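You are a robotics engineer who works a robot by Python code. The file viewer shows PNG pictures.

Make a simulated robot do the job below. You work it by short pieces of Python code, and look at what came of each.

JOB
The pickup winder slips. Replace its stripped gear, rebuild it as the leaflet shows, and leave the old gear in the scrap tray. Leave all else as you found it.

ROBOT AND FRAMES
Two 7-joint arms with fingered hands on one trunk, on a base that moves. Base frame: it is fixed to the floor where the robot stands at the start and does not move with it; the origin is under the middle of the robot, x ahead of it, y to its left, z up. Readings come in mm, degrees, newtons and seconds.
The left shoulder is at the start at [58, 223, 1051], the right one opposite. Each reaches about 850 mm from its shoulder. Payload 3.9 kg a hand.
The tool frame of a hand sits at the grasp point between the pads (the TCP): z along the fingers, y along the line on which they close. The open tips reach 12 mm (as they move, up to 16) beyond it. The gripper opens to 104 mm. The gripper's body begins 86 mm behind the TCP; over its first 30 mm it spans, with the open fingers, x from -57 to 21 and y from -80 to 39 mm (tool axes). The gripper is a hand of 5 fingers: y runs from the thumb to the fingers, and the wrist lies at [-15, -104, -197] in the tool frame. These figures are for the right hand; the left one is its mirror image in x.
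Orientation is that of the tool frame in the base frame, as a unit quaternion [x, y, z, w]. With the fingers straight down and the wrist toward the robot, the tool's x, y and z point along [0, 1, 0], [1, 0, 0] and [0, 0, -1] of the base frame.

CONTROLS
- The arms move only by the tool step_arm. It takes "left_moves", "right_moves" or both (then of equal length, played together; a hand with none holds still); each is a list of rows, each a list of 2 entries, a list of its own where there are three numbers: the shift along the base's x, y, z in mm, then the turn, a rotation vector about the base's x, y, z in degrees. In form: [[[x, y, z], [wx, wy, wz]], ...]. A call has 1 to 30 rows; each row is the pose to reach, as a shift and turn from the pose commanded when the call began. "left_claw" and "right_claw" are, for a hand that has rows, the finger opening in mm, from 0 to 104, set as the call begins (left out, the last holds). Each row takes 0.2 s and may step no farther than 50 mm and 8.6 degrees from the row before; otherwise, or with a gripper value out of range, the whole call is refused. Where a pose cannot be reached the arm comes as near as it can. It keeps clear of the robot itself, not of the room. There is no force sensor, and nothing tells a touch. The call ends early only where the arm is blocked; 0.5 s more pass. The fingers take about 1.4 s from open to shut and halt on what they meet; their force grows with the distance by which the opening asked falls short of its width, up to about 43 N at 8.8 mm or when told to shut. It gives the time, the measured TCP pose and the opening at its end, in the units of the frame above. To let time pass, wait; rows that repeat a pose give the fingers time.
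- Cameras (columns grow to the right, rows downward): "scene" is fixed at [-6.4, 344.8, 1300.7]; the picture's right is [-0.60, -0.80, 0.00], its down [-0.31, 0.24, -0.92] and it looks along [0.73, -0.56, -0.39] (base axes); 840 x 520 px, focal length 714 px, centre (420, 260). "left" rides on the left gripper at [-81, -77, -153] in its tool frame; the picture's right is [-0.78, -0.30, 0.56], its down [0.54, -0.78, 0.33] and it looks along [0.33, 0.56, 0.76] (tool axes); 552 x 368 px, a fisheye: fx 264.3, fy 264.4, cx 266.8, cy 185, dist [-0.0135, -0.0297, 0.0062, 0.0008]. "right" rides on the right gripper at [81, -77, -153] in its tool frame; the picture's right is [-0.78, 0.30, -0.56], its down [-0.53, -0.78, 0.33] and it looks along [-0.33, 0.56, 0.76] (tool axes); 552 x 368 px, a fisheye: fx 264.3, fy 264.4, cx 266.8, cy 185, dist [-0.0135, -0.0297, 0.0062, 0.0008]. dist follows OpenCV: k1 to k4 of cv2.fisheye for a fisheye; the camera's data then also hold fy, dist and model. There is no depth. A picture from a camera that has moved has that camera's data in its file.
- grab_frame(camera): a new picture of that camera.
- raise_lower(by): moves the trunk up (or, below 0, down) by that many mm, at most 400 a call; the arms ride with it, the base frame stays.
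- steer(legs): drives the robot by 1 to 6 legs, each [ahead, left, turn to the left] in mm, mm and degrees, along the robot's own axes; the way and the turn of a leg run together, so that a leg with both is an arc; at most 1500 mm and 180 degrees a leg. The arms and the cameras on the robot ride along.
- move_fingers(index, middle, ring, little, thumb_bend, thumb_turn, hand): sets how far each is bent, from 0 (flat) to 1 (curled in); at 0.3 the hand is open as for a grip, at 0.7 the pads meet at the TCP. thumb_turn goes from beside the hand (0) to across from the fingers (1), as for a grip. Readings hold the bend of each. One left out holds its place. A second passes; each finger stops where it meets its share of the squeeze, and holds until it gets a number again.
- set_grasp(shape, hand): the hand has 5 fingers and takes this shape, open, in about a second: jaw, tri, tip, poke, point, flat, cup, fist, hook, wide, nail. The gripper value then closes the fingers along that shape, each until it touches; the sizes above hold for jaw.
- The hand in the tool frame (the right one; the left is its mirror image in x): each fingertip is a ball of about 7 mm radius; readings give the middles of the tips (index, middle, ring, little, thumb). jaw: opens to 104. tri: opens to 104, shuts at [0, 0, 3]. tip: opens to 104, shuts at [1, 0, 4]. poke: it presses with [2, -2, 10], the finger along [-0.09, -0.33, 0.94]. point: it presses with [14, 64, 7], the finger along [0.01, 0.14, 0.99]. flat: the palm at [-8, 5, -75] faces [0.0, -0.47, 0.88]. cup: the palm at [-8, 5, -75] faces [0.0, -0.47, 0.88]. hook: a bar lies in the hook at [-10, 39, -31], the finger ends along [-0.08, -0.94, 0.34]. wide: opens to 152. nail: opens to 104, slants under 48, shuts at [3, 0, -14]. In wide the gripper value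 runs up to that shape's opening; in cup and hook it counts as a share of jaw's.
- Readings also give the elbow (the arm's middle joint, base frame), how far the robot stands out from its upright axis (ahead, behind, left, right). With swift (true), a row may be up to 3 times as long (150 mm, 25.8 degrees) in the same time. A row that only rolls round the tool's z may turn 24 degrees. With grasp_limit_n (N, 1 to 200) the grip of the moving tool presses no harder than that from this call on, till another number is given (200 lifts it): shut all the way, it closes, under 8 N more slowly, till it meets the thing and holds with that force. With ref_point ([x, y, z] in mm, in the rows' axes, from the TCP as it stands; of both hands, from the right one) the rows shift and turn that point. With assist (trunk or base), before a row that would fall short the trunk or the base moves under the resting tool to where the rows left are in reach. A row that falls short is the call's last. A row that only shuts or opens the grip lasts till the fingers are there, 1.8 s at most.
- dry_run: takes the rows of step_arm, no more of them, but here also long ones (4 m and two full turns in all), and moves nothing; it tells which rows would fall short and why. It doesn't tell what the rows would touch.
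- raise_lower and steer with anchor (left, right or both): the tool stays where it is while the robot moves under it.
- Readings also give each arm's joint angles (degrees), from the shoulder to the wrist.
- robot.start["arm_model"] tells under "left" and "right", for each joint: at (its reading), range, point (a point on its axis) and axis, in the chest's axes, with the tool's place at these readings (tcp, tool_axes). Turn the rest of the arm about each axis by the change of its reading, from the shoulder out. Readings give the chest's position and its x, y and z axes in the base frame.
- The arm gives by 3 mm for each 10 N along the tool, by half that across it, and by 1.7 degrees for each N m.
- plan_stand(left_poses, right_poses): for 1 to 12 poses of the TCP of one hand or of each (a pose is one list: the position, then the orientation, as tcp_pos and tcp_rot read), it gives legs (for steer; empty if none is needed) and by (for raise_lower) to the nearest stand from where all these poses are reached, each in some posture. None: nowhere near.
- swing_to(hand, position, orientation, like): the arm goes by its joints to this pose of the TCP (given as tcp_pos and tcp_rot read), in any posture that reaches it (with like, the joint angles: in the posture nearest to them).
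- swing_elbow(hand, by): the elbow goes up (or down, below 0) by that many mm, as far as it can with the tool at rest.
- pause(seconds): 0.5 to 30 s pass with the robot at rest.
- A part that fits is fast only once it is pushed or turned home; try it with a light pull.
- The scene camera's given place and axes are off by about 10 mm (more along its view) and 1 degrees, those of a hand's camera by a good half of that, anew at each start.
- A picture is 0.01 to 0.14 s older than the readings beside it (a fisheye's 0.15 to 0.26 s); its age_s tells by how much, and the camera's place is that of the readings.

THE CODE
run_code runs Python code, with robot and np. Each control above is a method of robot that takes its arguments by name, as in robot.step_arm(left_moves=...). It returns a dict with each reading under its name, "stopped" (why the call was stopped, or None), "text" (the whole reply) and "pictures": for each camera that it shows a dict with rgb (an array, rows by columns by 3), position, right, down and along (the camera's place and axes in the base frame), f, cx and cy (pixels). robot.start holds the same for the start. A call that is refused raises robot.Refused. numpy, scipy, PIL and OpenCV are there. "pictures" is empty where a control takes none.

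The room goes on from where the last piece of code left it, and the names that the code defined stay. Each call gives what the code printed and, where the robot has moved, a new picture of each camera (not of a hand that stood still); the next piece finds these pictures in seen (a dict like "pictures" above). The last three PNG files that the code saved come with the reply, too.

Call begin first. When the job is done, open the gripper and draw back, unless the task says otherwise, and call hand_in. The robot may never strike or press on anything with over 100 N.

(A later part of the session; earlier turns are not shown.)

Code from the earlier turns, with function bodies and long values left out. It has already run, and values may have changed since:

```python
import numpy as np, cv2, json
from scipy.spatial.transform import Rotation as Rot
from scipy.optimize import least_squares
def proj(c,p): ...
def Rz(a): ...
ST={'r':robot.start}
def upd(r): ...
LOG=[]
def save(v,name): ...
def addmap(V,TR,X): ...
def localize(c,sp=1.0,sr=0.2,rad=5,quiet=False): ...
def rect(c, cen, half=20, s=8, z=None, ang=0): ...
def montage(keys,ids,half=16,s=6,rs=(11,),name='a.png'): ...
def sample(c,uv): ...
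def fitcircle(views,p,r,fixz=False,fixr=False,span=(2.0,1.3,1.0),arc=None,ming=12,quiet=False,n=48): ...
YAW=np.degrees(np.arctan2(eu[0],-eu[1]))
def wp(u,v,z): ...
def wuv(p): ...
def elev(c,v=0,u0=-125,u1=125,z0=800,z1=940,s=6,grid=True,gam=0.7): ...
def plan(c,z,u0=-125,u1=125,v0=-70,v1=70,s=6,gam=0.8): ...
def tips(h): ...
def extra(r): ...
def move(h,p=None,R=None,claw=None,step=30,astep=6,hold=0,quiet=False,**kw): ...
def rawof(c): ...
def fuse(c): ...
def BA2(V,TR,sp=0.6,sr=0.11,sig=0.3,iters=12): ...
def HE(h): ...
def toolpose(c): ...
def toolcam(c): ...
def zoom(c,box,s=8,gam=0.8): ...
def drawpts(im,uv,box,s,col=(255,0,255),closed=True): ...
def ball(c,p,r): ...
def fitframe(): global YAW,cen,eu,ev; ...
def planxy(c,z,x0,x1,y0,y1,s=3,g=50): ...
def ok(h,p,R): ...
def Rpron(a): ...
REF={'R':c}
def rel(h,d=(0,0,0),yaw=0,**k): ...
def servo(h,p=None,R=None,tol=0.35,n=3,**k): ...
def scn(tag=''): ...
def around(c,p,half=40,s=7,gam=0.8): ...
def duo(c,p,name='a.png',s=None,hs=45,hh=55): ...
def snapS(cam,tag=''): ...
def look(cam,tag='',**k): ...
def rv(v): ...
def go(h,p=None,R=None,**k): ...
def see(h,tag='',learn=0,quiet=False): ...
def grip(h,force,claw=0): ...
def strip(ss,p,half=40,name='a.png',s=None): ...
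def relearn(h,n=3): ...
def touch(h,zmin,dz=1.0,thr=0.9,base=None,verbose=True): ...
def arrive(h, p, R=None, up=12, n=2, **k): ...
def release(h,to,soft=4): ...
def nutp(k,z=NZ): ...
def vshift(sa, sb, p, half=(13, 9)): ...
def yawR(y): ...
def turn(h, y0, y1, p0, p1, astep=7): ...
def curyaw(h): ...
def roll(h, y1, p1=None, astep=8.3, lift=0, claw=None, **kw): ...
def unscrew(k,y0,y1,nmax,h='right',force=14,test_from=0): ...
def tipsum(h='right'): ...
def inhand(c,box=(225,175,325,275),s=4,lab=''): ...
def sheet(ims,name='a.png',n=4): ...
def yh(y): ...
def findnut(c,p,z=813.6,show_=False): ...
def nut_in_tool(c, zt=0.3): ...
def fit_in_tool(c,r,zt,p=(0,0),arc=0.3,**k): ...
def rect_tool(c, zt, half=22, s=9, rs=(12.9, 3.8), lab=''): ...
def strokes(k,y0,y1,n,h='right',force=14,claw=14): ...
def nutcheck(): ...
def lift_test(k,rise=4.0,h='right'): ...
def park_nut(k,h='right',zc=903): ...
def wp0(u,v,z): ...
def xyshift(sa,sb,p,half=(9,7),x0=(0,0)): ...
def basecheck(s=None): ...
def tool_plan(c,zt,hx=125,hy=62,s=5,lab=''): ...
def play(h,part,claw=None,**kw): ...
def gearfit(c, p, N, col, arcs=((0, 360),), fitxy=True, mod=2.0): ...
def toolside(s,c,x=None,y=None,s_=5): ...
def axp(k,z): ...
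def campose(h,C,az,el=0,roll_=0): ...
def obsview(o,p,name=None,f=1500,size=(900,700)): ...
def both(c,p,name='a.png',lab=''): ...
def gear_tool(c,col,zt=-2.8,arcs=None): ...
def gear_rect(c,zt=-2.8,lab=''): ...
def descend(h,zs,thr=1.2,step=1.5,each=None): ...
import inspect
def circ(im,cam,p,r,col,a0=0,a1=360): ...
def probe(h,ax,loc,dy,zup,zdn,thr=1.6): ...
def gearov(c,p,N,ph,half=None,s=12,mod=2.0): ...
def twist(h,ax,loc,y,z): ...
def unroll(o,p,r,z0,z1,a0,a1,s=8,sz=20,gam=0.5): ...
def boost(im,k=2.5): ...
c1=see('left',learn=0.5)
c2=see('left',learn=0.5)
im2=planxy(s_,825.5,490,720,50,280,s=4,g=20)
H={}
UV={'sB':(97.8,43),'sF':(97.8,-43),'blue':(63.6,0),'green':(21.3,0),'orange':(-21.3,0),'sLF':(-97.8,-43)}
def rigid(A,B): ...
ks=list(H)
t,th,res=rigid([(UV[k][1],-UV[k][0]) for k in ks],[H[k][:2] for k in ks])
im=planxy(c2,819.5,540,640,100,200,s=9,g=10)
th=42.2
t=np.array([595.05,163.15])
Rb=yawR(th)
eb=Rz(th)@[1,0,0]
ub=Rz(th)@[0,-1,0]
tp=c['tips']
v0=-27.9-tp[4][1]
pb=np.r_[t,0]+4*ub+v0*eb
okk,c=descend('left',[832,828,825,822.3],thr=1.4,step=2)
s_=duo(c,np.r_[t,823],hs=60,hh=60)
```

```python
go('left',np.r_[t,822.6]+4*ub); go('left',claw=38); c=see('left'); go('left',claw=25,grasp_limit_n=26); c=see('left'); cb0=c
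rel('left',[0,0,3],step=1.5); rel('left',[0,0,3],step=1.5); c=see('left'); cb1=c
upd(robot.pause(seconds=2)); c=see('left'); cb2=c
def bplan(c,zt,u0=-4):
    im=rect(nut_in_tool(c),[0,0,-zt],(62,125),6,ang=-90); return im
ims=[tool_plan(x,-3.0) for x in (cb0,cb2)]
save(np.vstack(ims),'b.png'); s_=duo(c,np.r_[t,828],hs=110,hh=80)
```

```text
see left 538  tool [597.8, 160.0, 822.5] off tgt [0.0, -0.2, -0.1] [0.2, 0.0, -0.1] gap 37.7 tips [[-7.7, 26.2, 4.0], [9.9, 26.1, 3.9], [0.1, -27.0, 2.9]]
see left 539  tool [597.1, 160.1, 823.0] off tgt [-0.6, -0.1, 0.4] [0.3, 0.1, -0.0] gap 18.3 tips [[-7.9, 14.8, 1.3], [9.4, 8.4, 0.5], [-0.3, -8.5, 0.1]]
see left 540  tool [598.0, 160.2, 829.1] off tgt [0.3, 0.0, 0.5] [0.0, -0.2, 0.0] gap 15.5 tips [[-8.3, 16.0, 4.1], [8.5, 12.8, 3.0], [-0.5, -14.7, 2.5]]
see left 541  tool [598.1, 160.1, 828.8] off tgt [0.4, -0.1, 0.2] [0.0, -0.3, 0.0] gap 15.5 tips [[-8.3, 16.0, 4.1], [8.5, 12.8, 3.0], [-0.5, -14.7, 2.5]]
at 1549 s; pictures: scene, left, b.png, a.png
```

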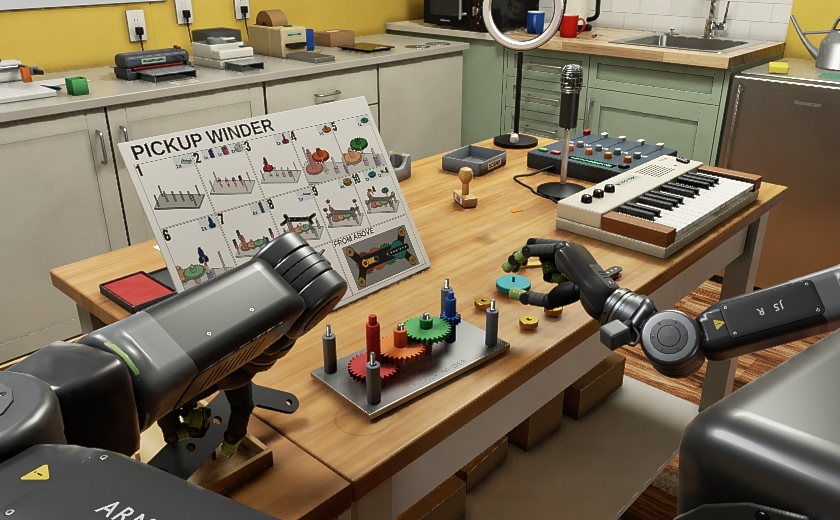

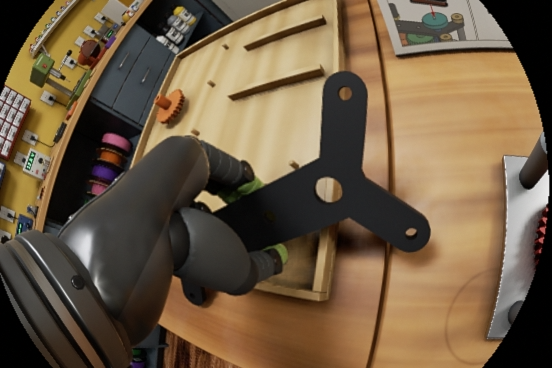

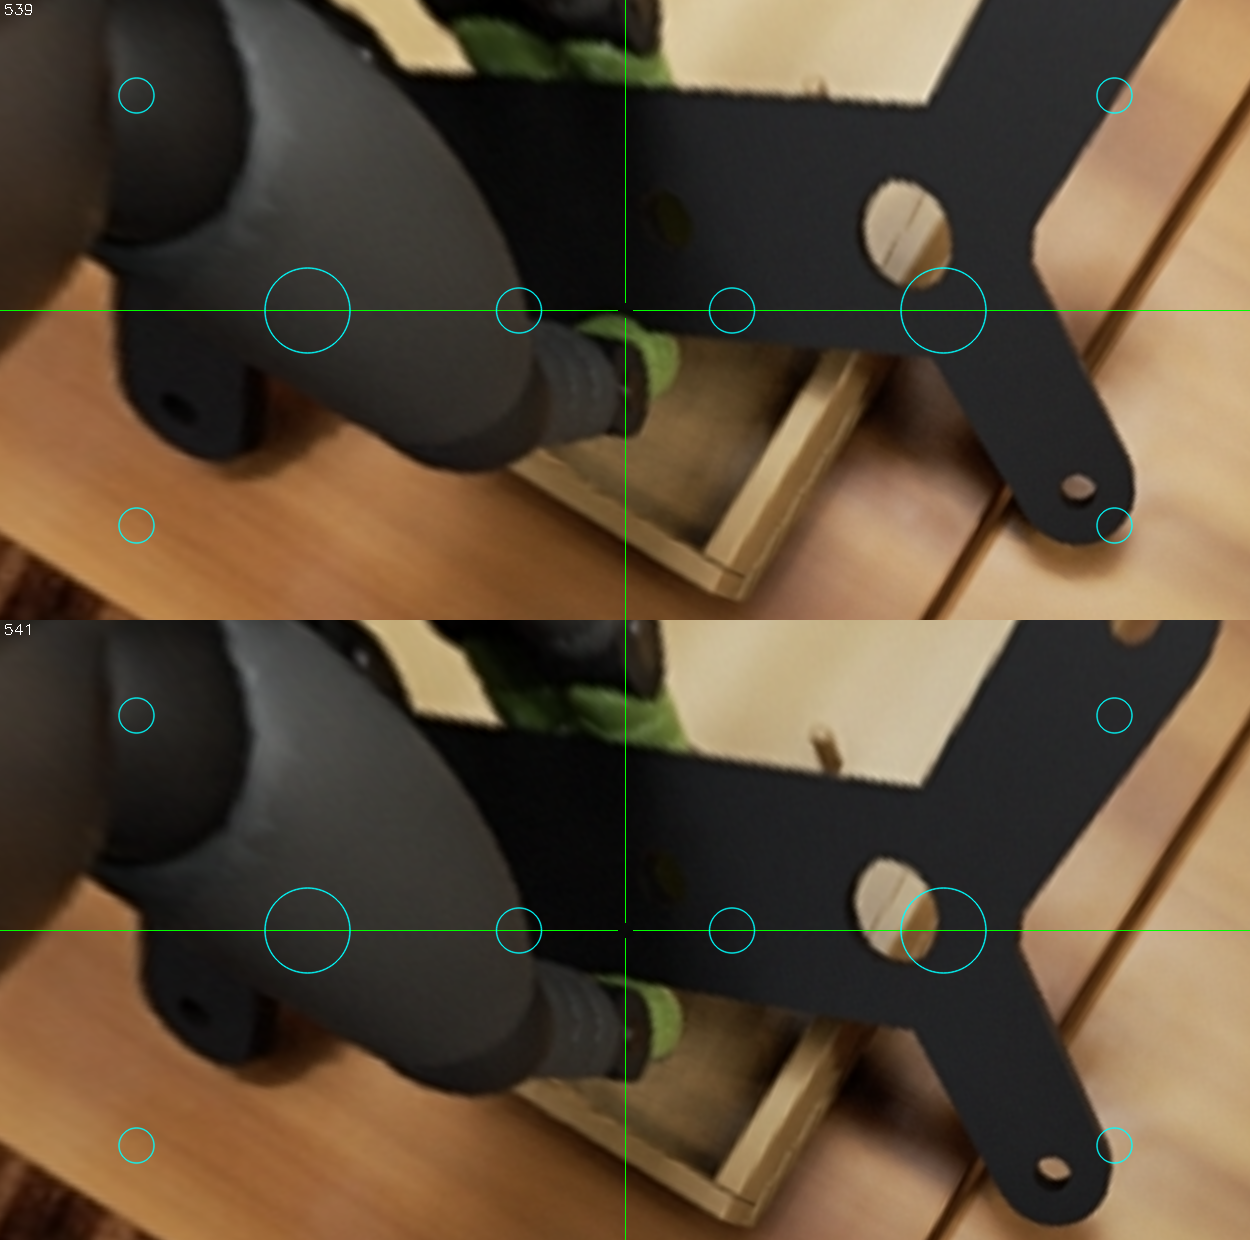

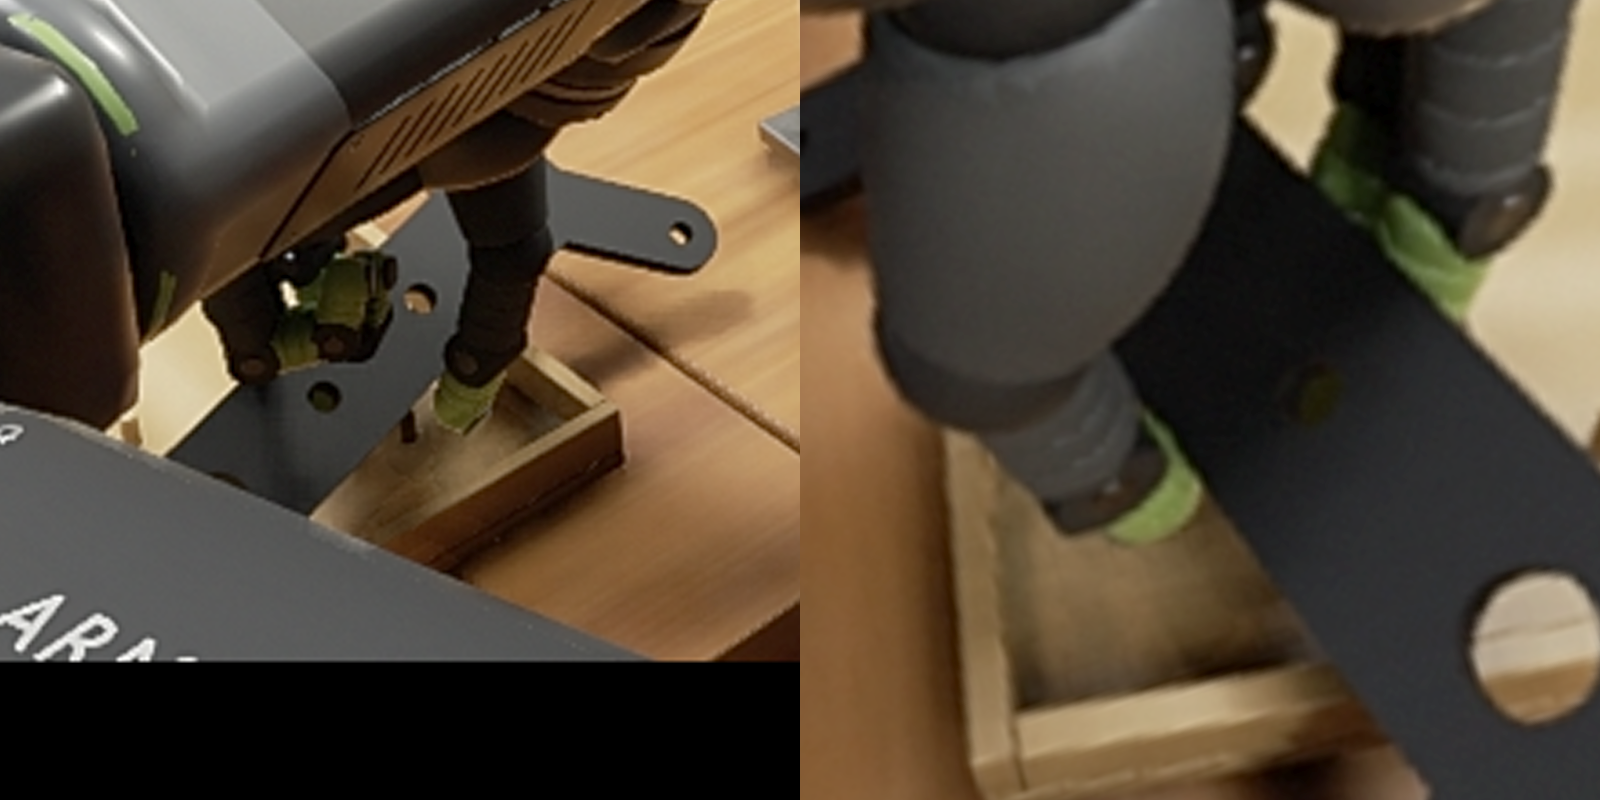

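```python
rel('left',[0,0,-6],step=1.5); c=see('left')
for cl in (29,33,37,41,45):
    go('left',claw=cl); c=see('left')
save(tool_plan(c,-3.0),'b.png'); s_=duo(c,np.r_[t,823],hs=110,hh=80)
```

```text
see left 543  tool [598.3, 160.3, 823.0] off tgt [0.5, 0.2, 0.4] [0.1, -0.2, 0.0] gap 15.6 tips [[-8.3, 16.0, 4.1], [8.5, 12.8, 3.0], [-0.5, -14.7, 2.5]]
see left 544  tool [598.3, 160.4, 823.2] off tgt [0.6, 0.2, 0.6] [0.0, -0.2, 0.0] gap 30.1 tips [[-8.1, 22.5, 3.8], [8.6, 20.7, 4.1], [-0.1, -22.4, 3.1]]
see left 545  tool [598.3, 160.4, 823.2] off tgt [0.5, 0.2, 0.6] [-0.0, -0.2, 0.0] gap 32.7 tips [[-9.0, 22.9, 4.2], [8.9, 24.0, 4.7], [0.5, -23.4, 2.8]]
see left 546  tool [598.6, 160.3, 823.1] off tgt [0.8, 0.1, 0.5] [0.0, -0.2, 0.0] gap 37.9 tips [[-9.5, 25.5, 4.2], [8.5, 25.9, 4.0], [-0.5, -26.7, 2.8]]
see left 547  tool [598.6, 160.5, 823.1] off tgt [0.8, 0.3, 0.5] [0.0, -0.2, 0.0] gap 40.8 tips [[-8.4, 27.0, 3.4], [9.7, 28.5, 4.2], [0.1, -28.3, 2.7]]
see left 548  tool [598.5, 160.4, 823.1] off tgt [0.8, 0.2, 0.5] [0.0, -0.2, 0.0] gap 44.3 tips [[-9.6, 29.7, 4.0], [7.6, 30.2, 4.4], [-0.7, -29.7, 3.2]]
at 1556 s; pictures: scene, left, b.png, a.png
```

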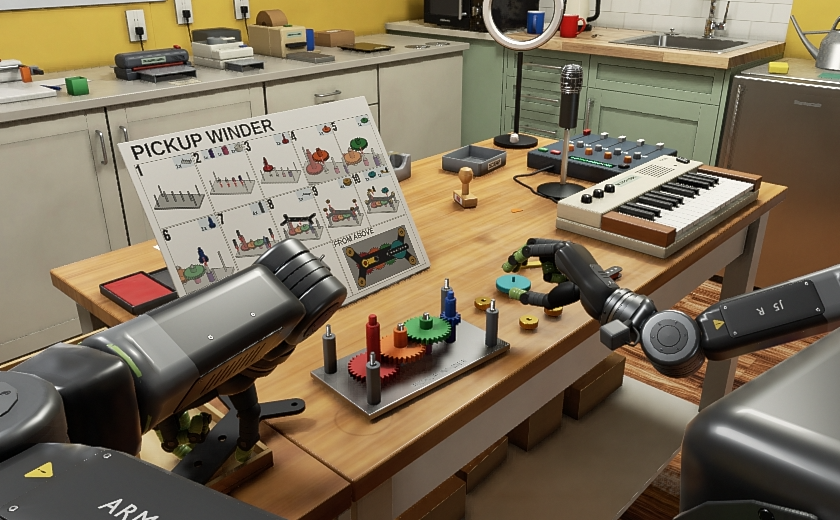

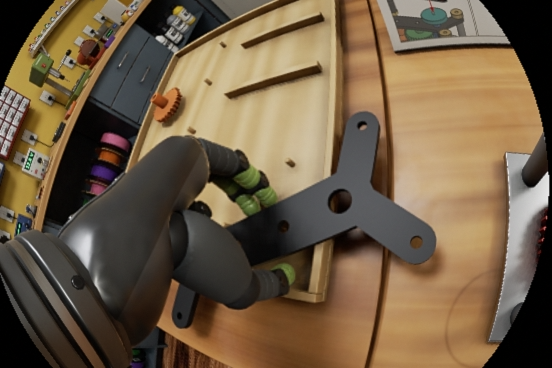

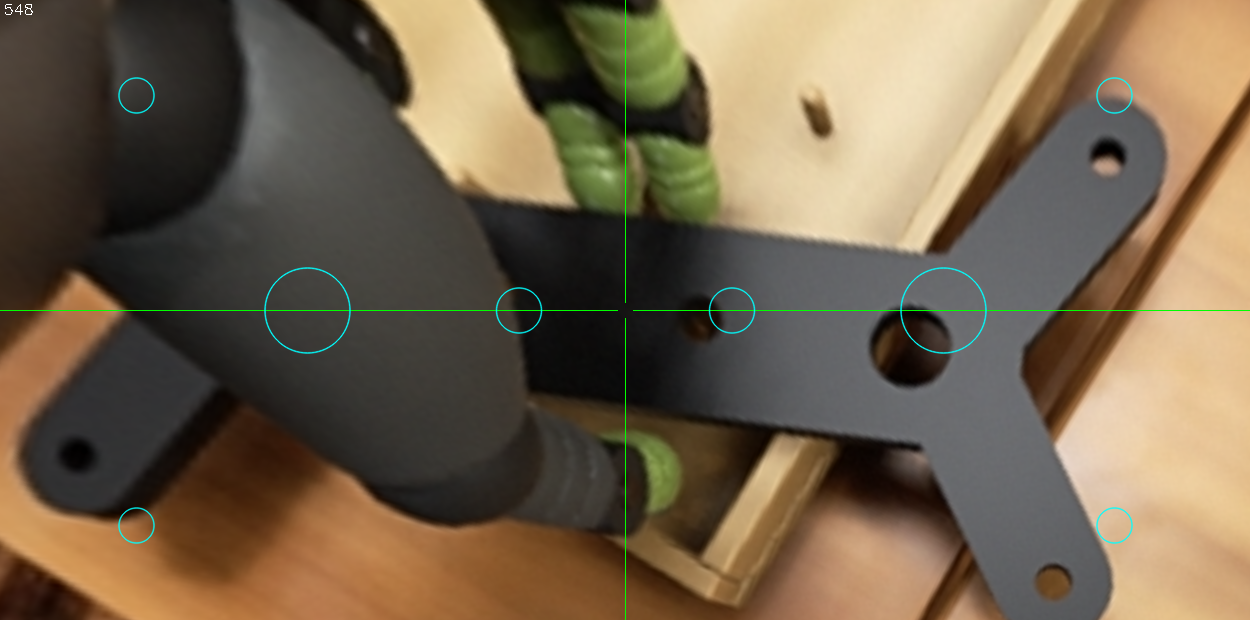

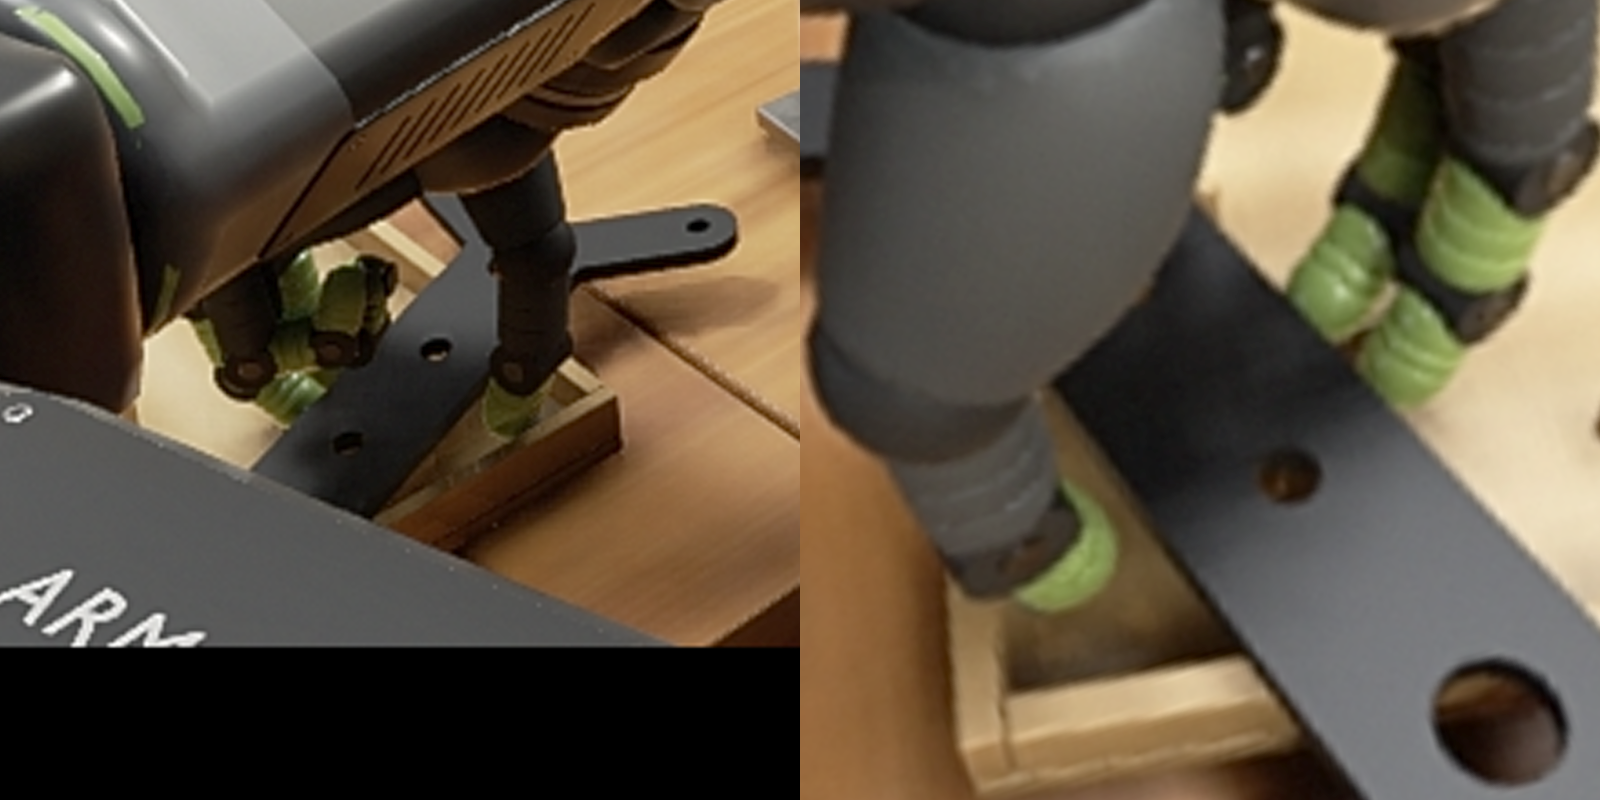

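```python
print(REF['bridge']['id'])
i0=REF['bridge']['id']
for k in range(i0-8,i0+16):
    x=LOG[k]
    if 'P' in x: print(k,x['cam'],x.get('tag'),np.round(x['P'],1).tolist(),x['tips'][[0,1,4]].tolist())
    else: print(k,x['cam'],x.get('tag'))
print(ST['r'].keys())
print(ST['r']['text'][:2500])
```

```text
352
344 right  [656.2, -117.0, 929.1] [[8.7, 25.5, 4.4], [-8.8, 26.2, 4.1], [-0.4, -26.5, 2.6]]
345 right  [630.7, -59.4, 934.4] [[8.7, 25.5, 4.4], [-8.8, 26.2, 4.1], [-0.4, -26.5, 2.6]]
346 right  [609.8, 151.0, 928.0] [[8.7, 25.5, 4.4], [-8.8, 26.2, 4.1], [-0.4, -26.5, 2.6]]
347 right  [599.8, 59.1, 929.5] [[8.7, 25.5, 4.4], [-8.8, 26.2, 4.1], [-0.4, -26.5, 2.6]]
348 scene 
349 right  [636.1, -118.5, 884.6] [[8.6, 34.3, 4.2], [-8.6, 33.1, 4.0], [-0.3, -35.4, 2.7]]
350 right  [636.6, -118.3, 880.8] [[8.6, 34.3, 4.2], [-8.6, 33.1, 4.0], [-0.3, -35.4, 2.7]]
351 right  [636.8, -118.7, 867.6] [[8.6, 34.3, 4.2], [-8.6, 33.1, 4.0], [-0.3, -35.4, 2.7]]
352 right bridge gripped [636.9, -118.7, 867.4] [[8.4, 22.8, 4.0], [-8.6, 23.2, 4.2], [0.6, -23.7, 2.7]]
353 scene 
354 right  [637.6, -118.6, 870.1] [[9.1, 22.7, 3.6], [-8.1, 23.4, 4.3], [0.6, -23.7, 2.7]]
355 scene 
356 right  [637.5, -118.6, 870.0] [[9.1, 22.7, 3.6], [-8.1, 22.8, 3.7], [0.6, -23.7, 2.7]]
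357 scene 
358 right  [636.4, -119.1, 876.1] [[9.1, 22.7, 3.6], [-8.1, 22.8, 3.7], [0.6, -23.7, 2.7]]
359 scene 
360 right  [636.2, -118.9, 882.1] [[8.5, 23.5, 3.1], [-8.1, 23.4, 3.4], [0.6, -23.7, 2.7]]
361 scene 
362 right  [636.3, -118.6, 888.5] [[8.5, 23.5, 3.1], [-8.1, 23.4, 3.4], [0.6, -23.7, 2.7]]
363 scene 
364 right  [635.7, -118.7, 896.1] [[8.5, 23.5, 3.1], [-8.1, 23.4, 3.4], [0.6, -23.7, 2.7]]
365 scene 
366 right  [607.1, 168.4, 839.2] [[9.3, 20.0, 4.6], [-9.1, 21.5, 3.8], [0.3, -21.1, 2.4]]
367 right  [606.8, 170.6, 875.5] [[9.3, 20.0, 4.6], [-9.1, 21.5, 3.8], [0.2, -21.2, 3.4]]
dict_keys(['stopped', 'text', 'time_s', 'left_tcp_pos', 'left_tcp_rot', 'left_finger_gap', 'left_shape', 'left_bend', 'left_fingertips', 'left_joint angles', 'left_elbow', 'right_tcp_pos', 'right_tcp_rot', 'right_finger_gap', 'right_shape', 'right_bend', 'right_fingertips', 'right_joint angles', 'right_elbow', 'trunk travel left (down, up)', 'robot x, y, heading', 'stands out', 'chest position', 'chest axes', 'pictures'])
time_s: 1556.4
left_tcp_pos: [598.8, 160.1, 823.4]
left_tcp_rot: [0.404, 0.915, 0.002, 0.002]
left_finger_gap: 44.3
left_shape: tri
left_bend: [0.53, 0.53, 0.95, 0.97, 0.52, 1.0]
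left_fingertips: [[-9.6, 29.7, 4.0], [7.6, 30.2, 4.4], [25.3, -6.8, -55.9], [37.5, -7.4, -62.8], [-0.7, -29.7, 3.2]]
left_joint angles: [94.6, 27.7, -93.6, 89.5, 50.8, -94.1, 104.8]
left_elbow: [348.9, 357.7, 1050.8]
right_tcp_pos: [630.7, -283.0, 875.6]
right_tcp_rot: [0.597, 0.582, 0.504, 0.226]
right_finger_gap: 20.1
right_shape: tri
right_bend: [0.62, 0.62, 0.95, 0.96, 0.63, 1.0]
right_fingertips: [[7.4, 16.5, 4.1], [-9.1, 16.7, 4.3], [-25.6, -7.3, -55.3], [-36.0, -8.2, -62.7], [0.0, -18.6, 2.3]]
right_joint angles: [72.0, 62.9, -95.3, 100.9, -60.9, -50.8, 157.2]
right_elbow: [199.2, -507.9, 996.9]
trunk travel left (down, up): [-192.0, 200.0]
robot x, y, heading: [0.5, 0.2, 0.2]
stands out: [654.0, 417.0, 424.0, 575.0]
chest position: [13.8, -1.2, 1075.8]
chest axes: [[0.9897, 0.0001, -0.1434], [0.0, 1.0, 0.001], [0.1434, -0.001, 0.9897]]
at 1556 s; pictures: none, as the robot has not moved
```

```python
ims=[tool_plan(LOG[k],0.0,s=3.6) for k in (352,354,358,360,362,364)]
save(np.vstack([np.hstack(ims[i:i+2]) for i in (0,2,4)]),'a.png')
print([(k,LOG[k].get('t'),LOG[k].get('time')) for k in (352,354,358,364,366)], LOG[364].keys())
```

```text
[(352, None, None), (354, None, None), (358, None, None), (364, None, None), (366, None, None)] dict_keys(['position', 'right', 'down', 'along', 'f', 'cx', 'cy', 'fy', 'dist', 'model', 'age_s', 'rgb', 'cam', 'tag', 'tp', 'tR', 'tips', 'id', 'settled', 'cp', 'cR', 'raw', 'fused', 'kp', 'des', 'locd', 'P', 'R', 'tgt'])
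at 1556 s; pictures: a.png
```

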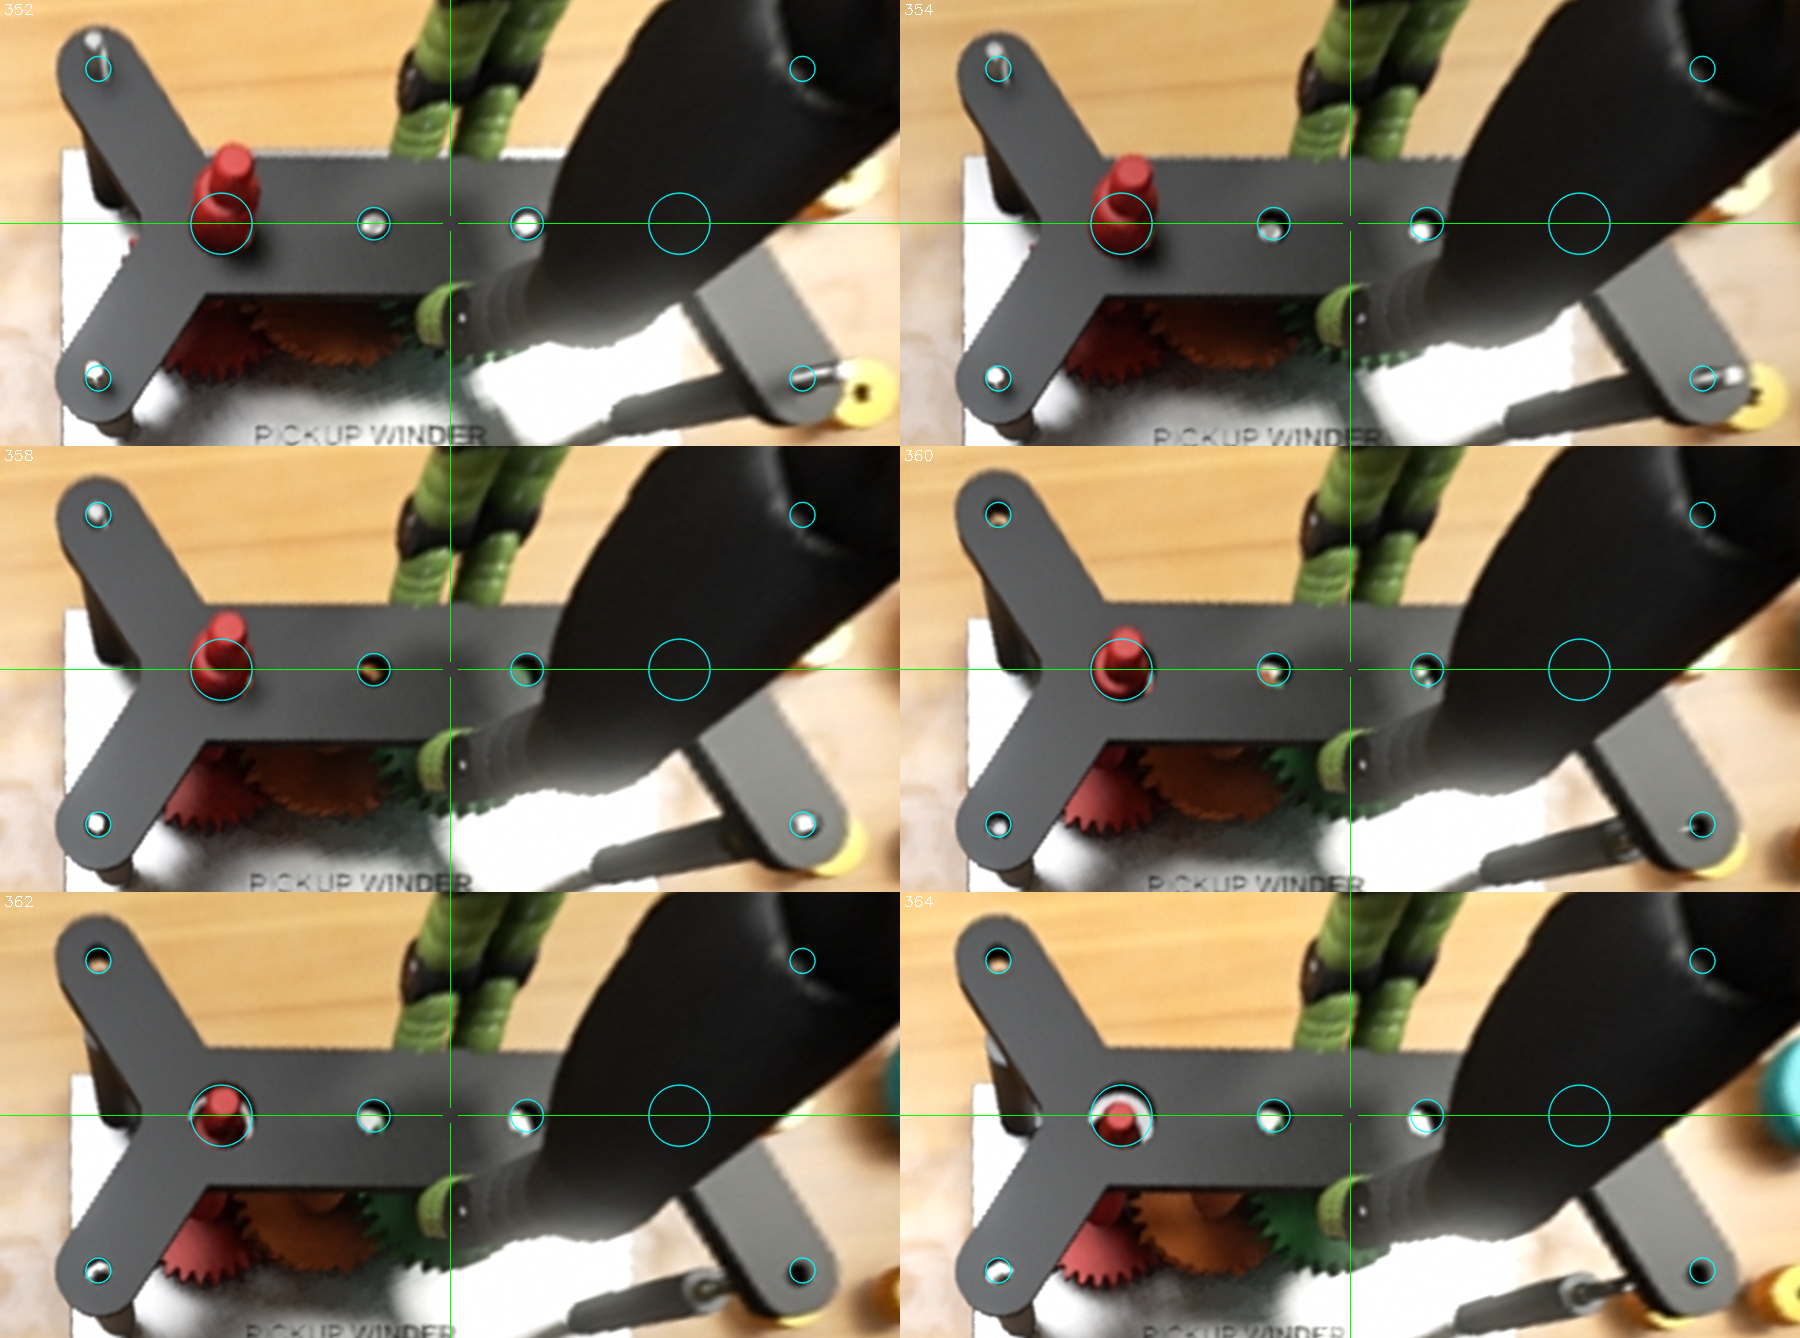

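```python
def bridge_model():
    P=[];N=[]   # plate frame: x=v, y=-u, z up, origin at the top face's middle
    def add(u,v,nu,nv): P.append((v,-u,0)); N.append((nv,-nu,0))
    for u in np.arange(-60,61,4):
        for s in (1,-1): add(u,18*s,0,s)
    for su in (1,-1):
        for sv in (1,-1):
            a=np.array([63.6*su,0]); b=np.array([97.8*su,43*sv]); d=(b-a)/np.linalg.norm(b-a); n=np.array([-d[1],d[0]])
            for l in np.arange(28,55,3.):
                for s in (1,-1): add(*(a+d*l+12*s*n),*(s*n))
            for an in np.radians(np.arange(-80,81,16)):
                m=d*np.cos(an)+n*np.sin(an); add(*(b+12*m),*m)
            for an in np.radians(np.arange(0,360,30)):
                m=np.array([np.cos(an),np.sin(an)]); add(*(b+3.65*m),*(-m))
        for an in np.radians(np.arange(0,360,15)):
            m=np.array([np.cos(an),np.sin(an)]); add(*([63.6*su,0]+8.2*m),*(-m))
    return np.array(P,float),np.array(N,float)
BP,BN=bridge_model()
HMASK={}
def handmask(h):
    m=np.zeros((368,552),np.uint8)
    poly=np.array([(0,230),(60,215),(120,160),(185,125),(245,140),(285,180),(285,215),(240,232),(262,258),(305,255),(305,300),(255,318),(215,312),(175,295),(160,368),(0,368)])
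    if h=='right': poly=np.c_[540-poly[:,0],poly[:,1]]
    cv2.fillPoly(m,[poly.astype(np.int32)],1); return m
def edgefit(views,p,R,MP,MN,th,spans=(4,2.5,1.5,1.0),free=(1,1,1,1,1,1),ming=8,draw=None,mask=True):
    p=np.array(p,float);R=R.copy(); free=np.array(free,bool)
    for sp in spans:
        obs=[]
        for c in views:
            Pw=MP@R.T+p; Nw=MN@R.T; near=((c['position']-Pw)*Nw).sum(1)>0
            Pm=MP-np.outer(near,[0,0,th]); Pw=Pm@R.T+p
            uv=proj(c,Pw); n2=proj(c,Pw+Nw*0.5)-uv; tg=proj(c,Pw+np.cross(Nw,R[:,2])*0.5)-uv
            tg/=np.linalg.norm(tg,axis=1)[:,None]; nn=np.c_[-tg[:,1],tg[:,0]]; sc=(n2*nn).sum(1); nn*=np.sign(sc)[:,None]; sc=abs(sc)*2
            H_,W_=c['rgb'].shape[:2]; good=(uv[:,0]>6)&(uv[:,0]<W_-6)&(uv[:,1]>6)&(uv[:,1]<H_-6)
            if mask and c['cam']!='scene' and c is views[0]:
                good&=handmask(c['cam'])[uv[:,1].clip(0,H_-1).astype(int),uv[:,0].clip(0,W_-1).astype(int)]==0
            t=np.arange(-sp-0.6,sp+0.61,0.15)
            Q=uv[:,None]+nn[:,None]*t[None,:,None]*1.2; I=sample(c,Q.reshape(-1,2)).reshape(len(uv),len(t),3).mean(2)
            g=(I[:,8:]-I[:,:-8]); tt=t[4:-4]; k=g.argmax(1)
            for i in np.where(good)[0]:
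                if 0<k[i]<len(tt)-1 and g[i,k[i]]>ming*2: obs.append((c,Pm[i],uv[i]+nn[i]*tt[k[i]]*1.2,nn[i]))
        grp=[(c,np.array([o[1] for o in obs if o[0] is c]),np.array([o[2] for o in obs if o[0] is c]),np.array([o[3] for o in obs if o[0] is c])) for c in views if any(o[0] is c for o in obs)]
        def f(y):
            x=np.zeros(6); x[free]=y; R2=Rot.from_rotvec(np.radians(x[3:])).as_matrix()@R
            return np.concatenate([((proj(c,A@R2.T+p+x[:3])-B)*n).sum(1) for c,A,B,n in grp]+[y*0.02])
        s=least_squares(f,np.zeros(free.sum()),loss='cauchy',f_scale=0.4); x=np.zeros(6); x[free]=s.x
        p=p+x[:3]; R=Rot.from_rotvec(np.radians(x[3:])).as_matrix()@R
    if draw:
        c=views[0]; im=cv2.resize(np.asarray(c['rgb']).astype(np.uint8),None,fx=3,fy=3,interpolation=cv2.INTER_CUBIC)
        for q in proj(c,grp[0][1]@R.T+p): cv2.circle(im,(int(q[0]*3+1),int(q[1]*3+1)),1,(0,255,255),-1)
        save(im,draw)
    return p,R,len(obs),float(np.median(abs(s.fun)))
def rpy(R): 
    y=np.degrees(np.arctan2(R[1,0],R[0,0])); w=np.degrees(Rot.from_matrix(Rz(-y)@R).as_rotvec()); return np.round([w[0],w[1],y],2)
p_,R_,n,m=edgefit([c2],[595,163,825.5],Rz(42.2),BP,BN,6); print(p_,rpy(R_),n,m)
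p_,R_,n,m=edgefit([c],[594,165,825.5],Rz(35.2),BP,BN,6,draw='a.png'); print(p_,rpy(R_),n,m)
```

```text
[595.3 162.7 827. ] [ 0.6 -1.  42.2] 91 0.20777227955488844
[595.2 165.5 826.8] [-0.   0.4 34.7] 63 0.2512128638075992
at 1556 s; pictures: a.png
```

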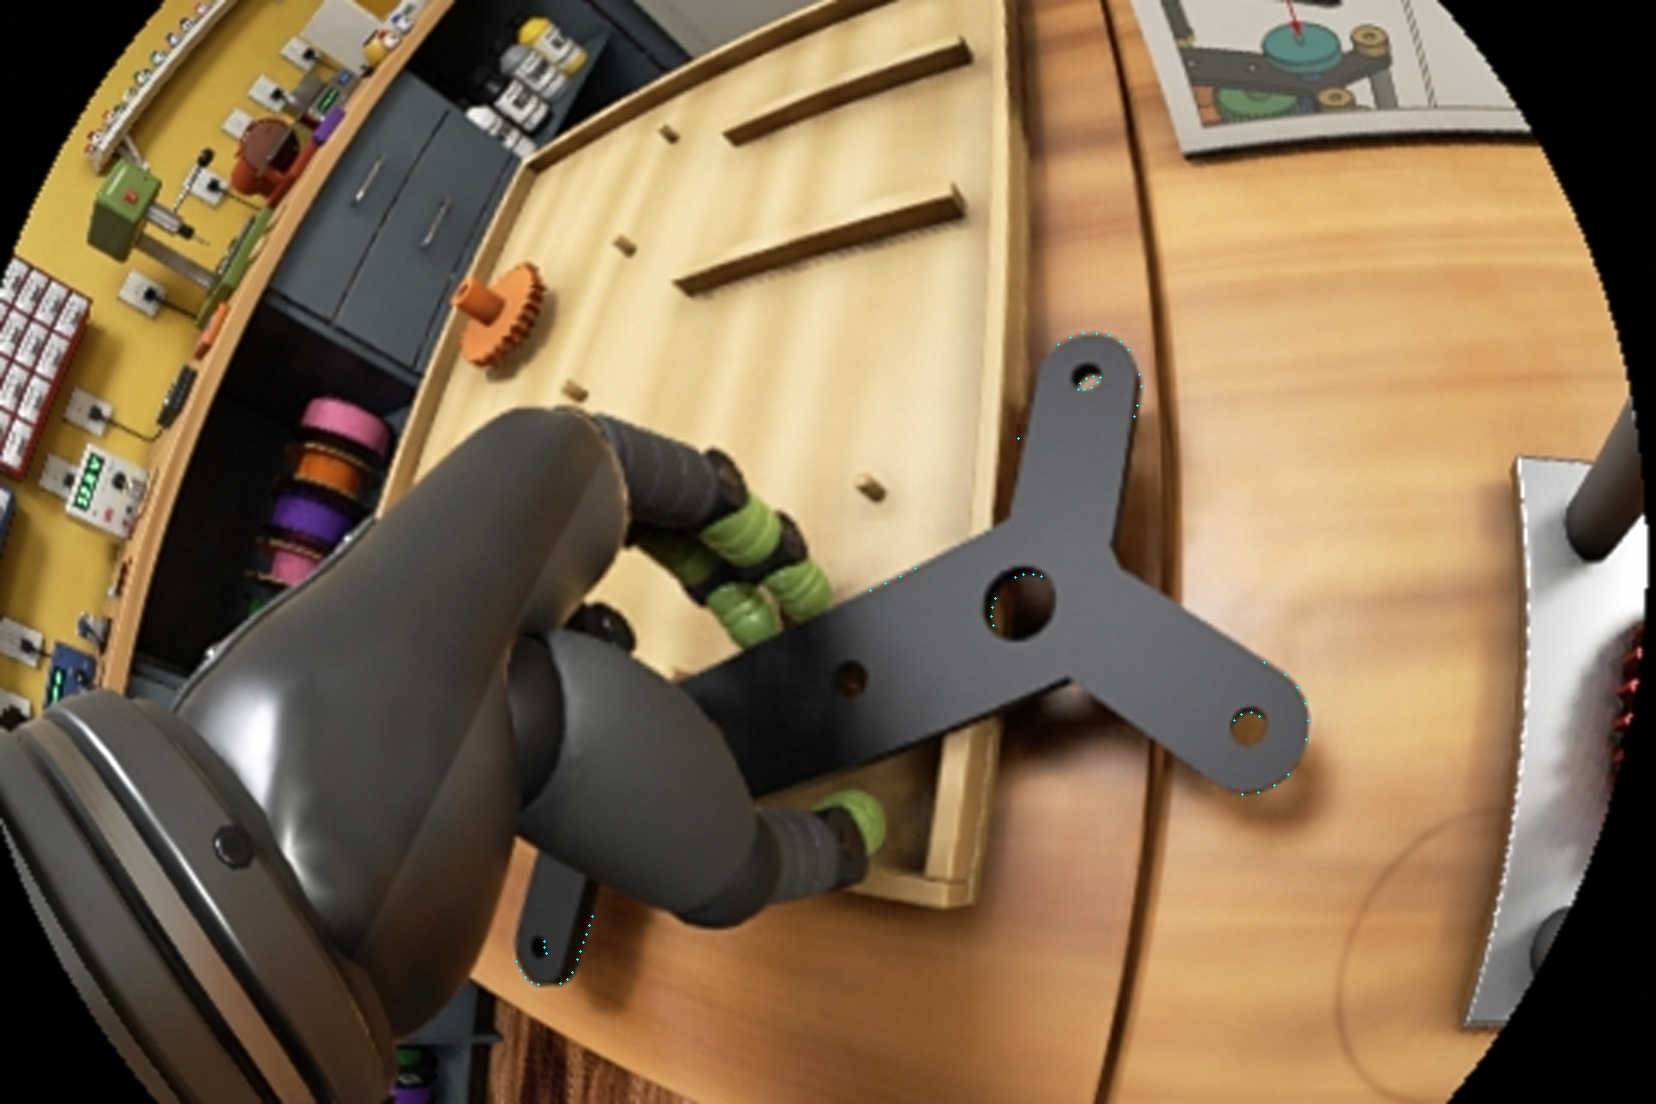

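```python
rel('left',[0,0,20],step=5); va=see('left')
go('left',[595,165,880],yawR(35)); vb=see('left')
go('left',[590,235,870],yawR(20)); vc=see('left')
go('left',[640,260,900],yawR(0)); vd=see('left'); s_=scn()
for V in ([va],[vb],[vc],[vd],[s_],[vb,s_],[vc,s_]):
    p_,R_,n,m=edgefit(V,[595.2,165.5,826.5],Rz(34.7),BP,BN,6); print([v['id'] for v in V],np.round(p_,2),rpy(R_),n,round(m,2))
im=rect(vc,p_,(62,125),7,ang=rpy(R_)[2]); 
for q in BP: cv2.circle(im,(int((125-q[1])*7),int((62-q[0])*7)),1,(0,255,255),-1)
save(im,'a.png')
```

```text
few matches 0
see left 550  tool [597.2, 160.0, 842.3] off tgt [-0.5, -0.2, -0.3] [0.1, -0.3, 0.1] gap 44.3 tips [[-9.6, 29.7, 4.0], [7.6, 30.2, 4.4], [-0.7, -29.7, 3.2]]
few matches 0
see left 551  tool [594.3, 164.0, 879.5] off tgt [-0.7, -1.0, -0.5] [0.2, -0.2, 0.4] gap 44.4 tips [[-9.6, 29.7, 4.0], [7.6, 30.2, 4.4], [-0.7, -29.7, 3.2]]
few matches 0
see left 552  tool [589.3, 234.2, 868.9] off tgt [-0.7, -0.8, -1.1] [-0.2, -0.1, 0.0] gap 44.4 tips [[-9.6, 29.7, 4.0], [7.6, 30.2, 4.4], [-0.7, -29.7, 3.2]]
few matches 3
see left 553  tool [640.5, 260.7, 900.3] off tgt [0.5, 0.7, 0.3] [-0.2, 0.2, 0.1] gap 44.4 tips [[-9.6, 29.7, 4.0], [7.6, 30.2, 4.4], [-0.7, -29.7, 3.2]]
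[550] [594.8 165.2 826.3] [-0.1  0.2 34.8] 68 0.21
[551] [595.1 164.2 826.1] [ 0.6 -1.1 34.8] 84 0.21
[552] [594.8 163.9 826.5] [ 0.9 -0.3 35. ] 118 0.26
[553] [594.3 166.6 826.1] [-1.4  0.9 34.8] 112 0.21
[554] [598.4 165.  823.7] [-0.8  1.  34.1] 114 0.22
[551, 554] [595.1 164.5 826.5] [-0.1  0.3 34.7] 227 0.39
[552, 554] [594.3 164.9 826.8] [-0.   0.3 34.9] 251 0.4
at 1563 s; pictures: scene, left, a.png
```

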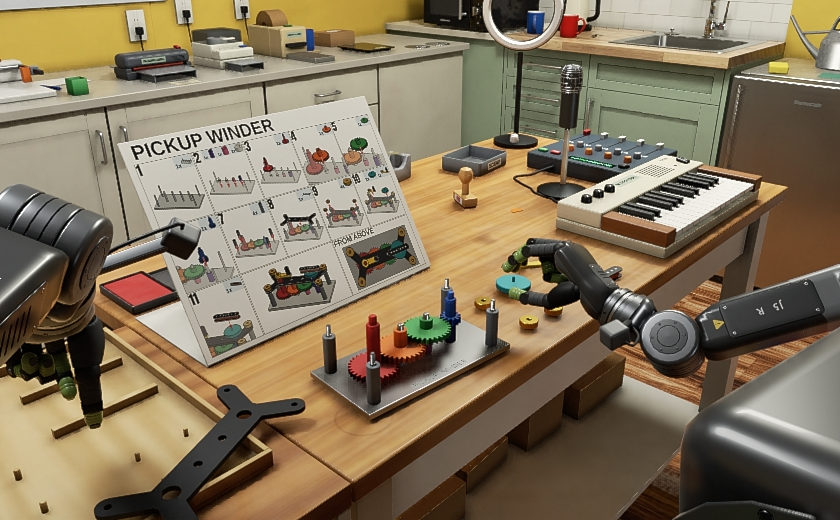

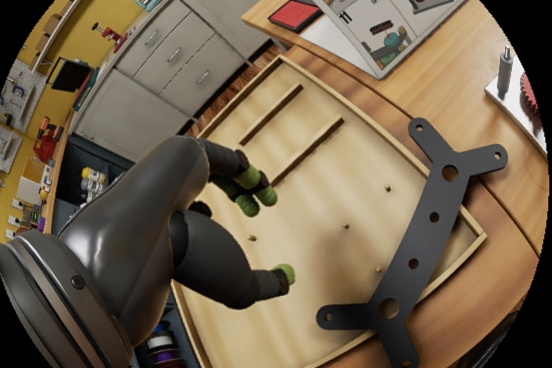

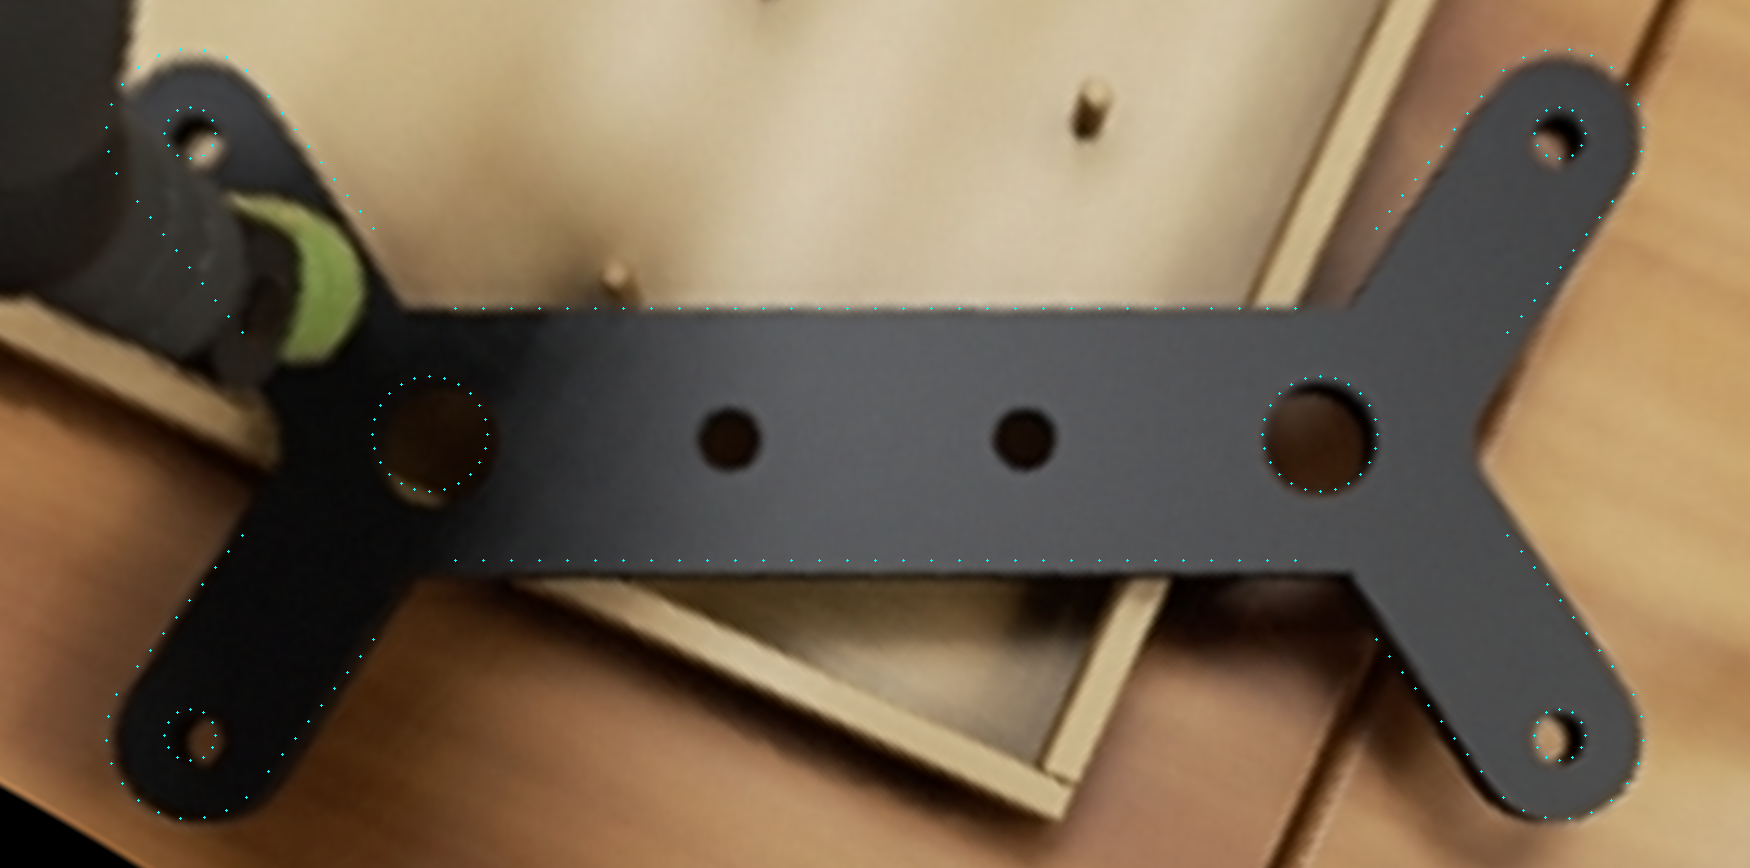

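```python
def handmask(cam):
    m=np.ones((368,552),np.uint8)*255
    poly=np.array([[270,150],[345,118],[420,160],[490,200],[552,210],[552,368],[405,368],[410,305],[370,275],[250,325],[225,300],[300,225],[330,205],[275,185]])
    if cam=='left': poly=poly.copy(); poly[:,0]=540-poly[:,0]; poly[poly[:,0]<0,0]=0
    cv2.fillPoly(m,[poly.astype(np.int32)],0)
    u,v=np.meshgrid(np.arange(552),np.arange(368)); m[np.hypot(u-266.8,v-185)>265]=0
    return m
src=inspect.getsource(edgefit).replace('handmask(','bmask('); exec(src)
for x in (va,vb,vc,vd):
    x.pop('kp');x.pop('des'); localize(x,sp=0.7,sr=0.13); x['P'],x['R']=toolpose(x)
def bridge_model():
    P=[];N=[]
    def add(u,v,nu,nv): P.append((v,-u,0)); N.append((nv,-nu,0))
    for u in np.arange(-64,65,4):
        for s in (1,-1): add(u,18.7*s,0,s)
    for su in (1,-1):
        for sv in (1,-1):
            a=np.array([69.6*su,0]); b=np.array([97.8*su,43*sv]); d=(b-a)/np.linalg.norm(b-a); n=np.array([-d[1],d[0]])
            for l in np.arange(20,52,3.):
                for s in (1,-1): add(*(a+d*l+11.6*s*n),*(s*n))
            for an in np.radians(np.arange(-80,81,16)):
                m=d*np.cos(an)+n*np.sin(an); add(*(b+11.6*m),*m)
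            for an in np.radians(np.arange(0,360,30)):
                m=np.array([np.cos(an),np.sin(an)]); add(*(b+3.65*m),*(-m))
        for an in np.radians(np.arange(0,360,15)):
            m=np.array([np.cos(an),np.sin(an)]); add(*([63.6*su,0]+8.2*m),*(-m))
    return np.array(P,float),np.array(N,float)
BP,BN=bridge_model()
for V in ([va],[vb],[vc],[vd],[s_],[vb,s_],[vc,s_]):
    p_,R_,n,m=edgefit(V,[595,165.3,826.5],Rz(34.8),BP,BN,6); print([v['id'] for v in V],np.round(p_,2),rpy(R_),n,round(m,2))
p_,R_,n,m=edgefit([vc],[595,165.3,826.5],Rz(34.8),BP,BN,6,draw='a.png')
for k in (352,354,358,360,362,364):
    x=LOG[k]; p1,R1,n,m=edgefit([x],x['P'],Rz(YAW),BP,BN,6); print(k,np.round(x['R'].T@(p1-x['P']),2),rpy(R1),n,round(m,2))
```

```text
loc left 550 inl 55 / 74 d [-0.45, -0.47, -0.09, 0.01, 0.09, 0.07] sd [0.29, 0.36, 0.35]
loc left 551 inl 70 / 98 d [-0.93, -0.55, 0.63, 0.03, 0.08, 0.09] sd [0.29, 0.35, 0.34]
loc left 552 inl 91 / 108 d [-0.71, -0.6, 0.33, 0.02, -0.01, 0.04] sd [0.24, 0.3, 0.29]
loc left 553 inl 115 / 149 d [-0.12, -0.29, 0.08, -0.0, 0.02, -0.02] sd [0.25, 0.29, 0.31]
[550] [595.1 164.7 827.3] [-0.3  0.5 34.8] 89 0.21
[551] [595.2 164.6 827. ] [ 0.  -0.2 34.8] 112 0.13
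[552] [594.5 165.  827. ] [ 0.  -0.2 35. ] 177 0.21
[553] [594.5 165.4 826.8] [-0.5  0.  34.9] 170 0.14
[554] [593.7 165.2 827.1] [ 0.   0.1 35. ] 159 0.09
[551, 554] [595.3 164.9 826. ] [-0.1  0.2 34.9] 272 0.2
[552, 554] [594.5 165.1 826.5] [-0.1  0.  34.9] 339 0.23
352 [ 0.1 -0.8 -0.9] [0.3 0.5 4.9] 79 0.1
354 [ 0.1 -0.9 -0.8] [-0.1  1.4  5. ] 81 0.11
358 [-0.1 -1.  -1.1] [0.7 1.9 5.2] 93 0.2
360 [-0.4 -1.2 -1.2] [1.9 1.4 5.4] 100 0.21
362 [-0.2 -1.2 -1.1] [1.7 1.1 5.3] 106 0.14
364 [-0.3 -1.2 -1.2] [1.7 1.3 5.3] 114 0.19
at 1563 s; pictures: a.png
```

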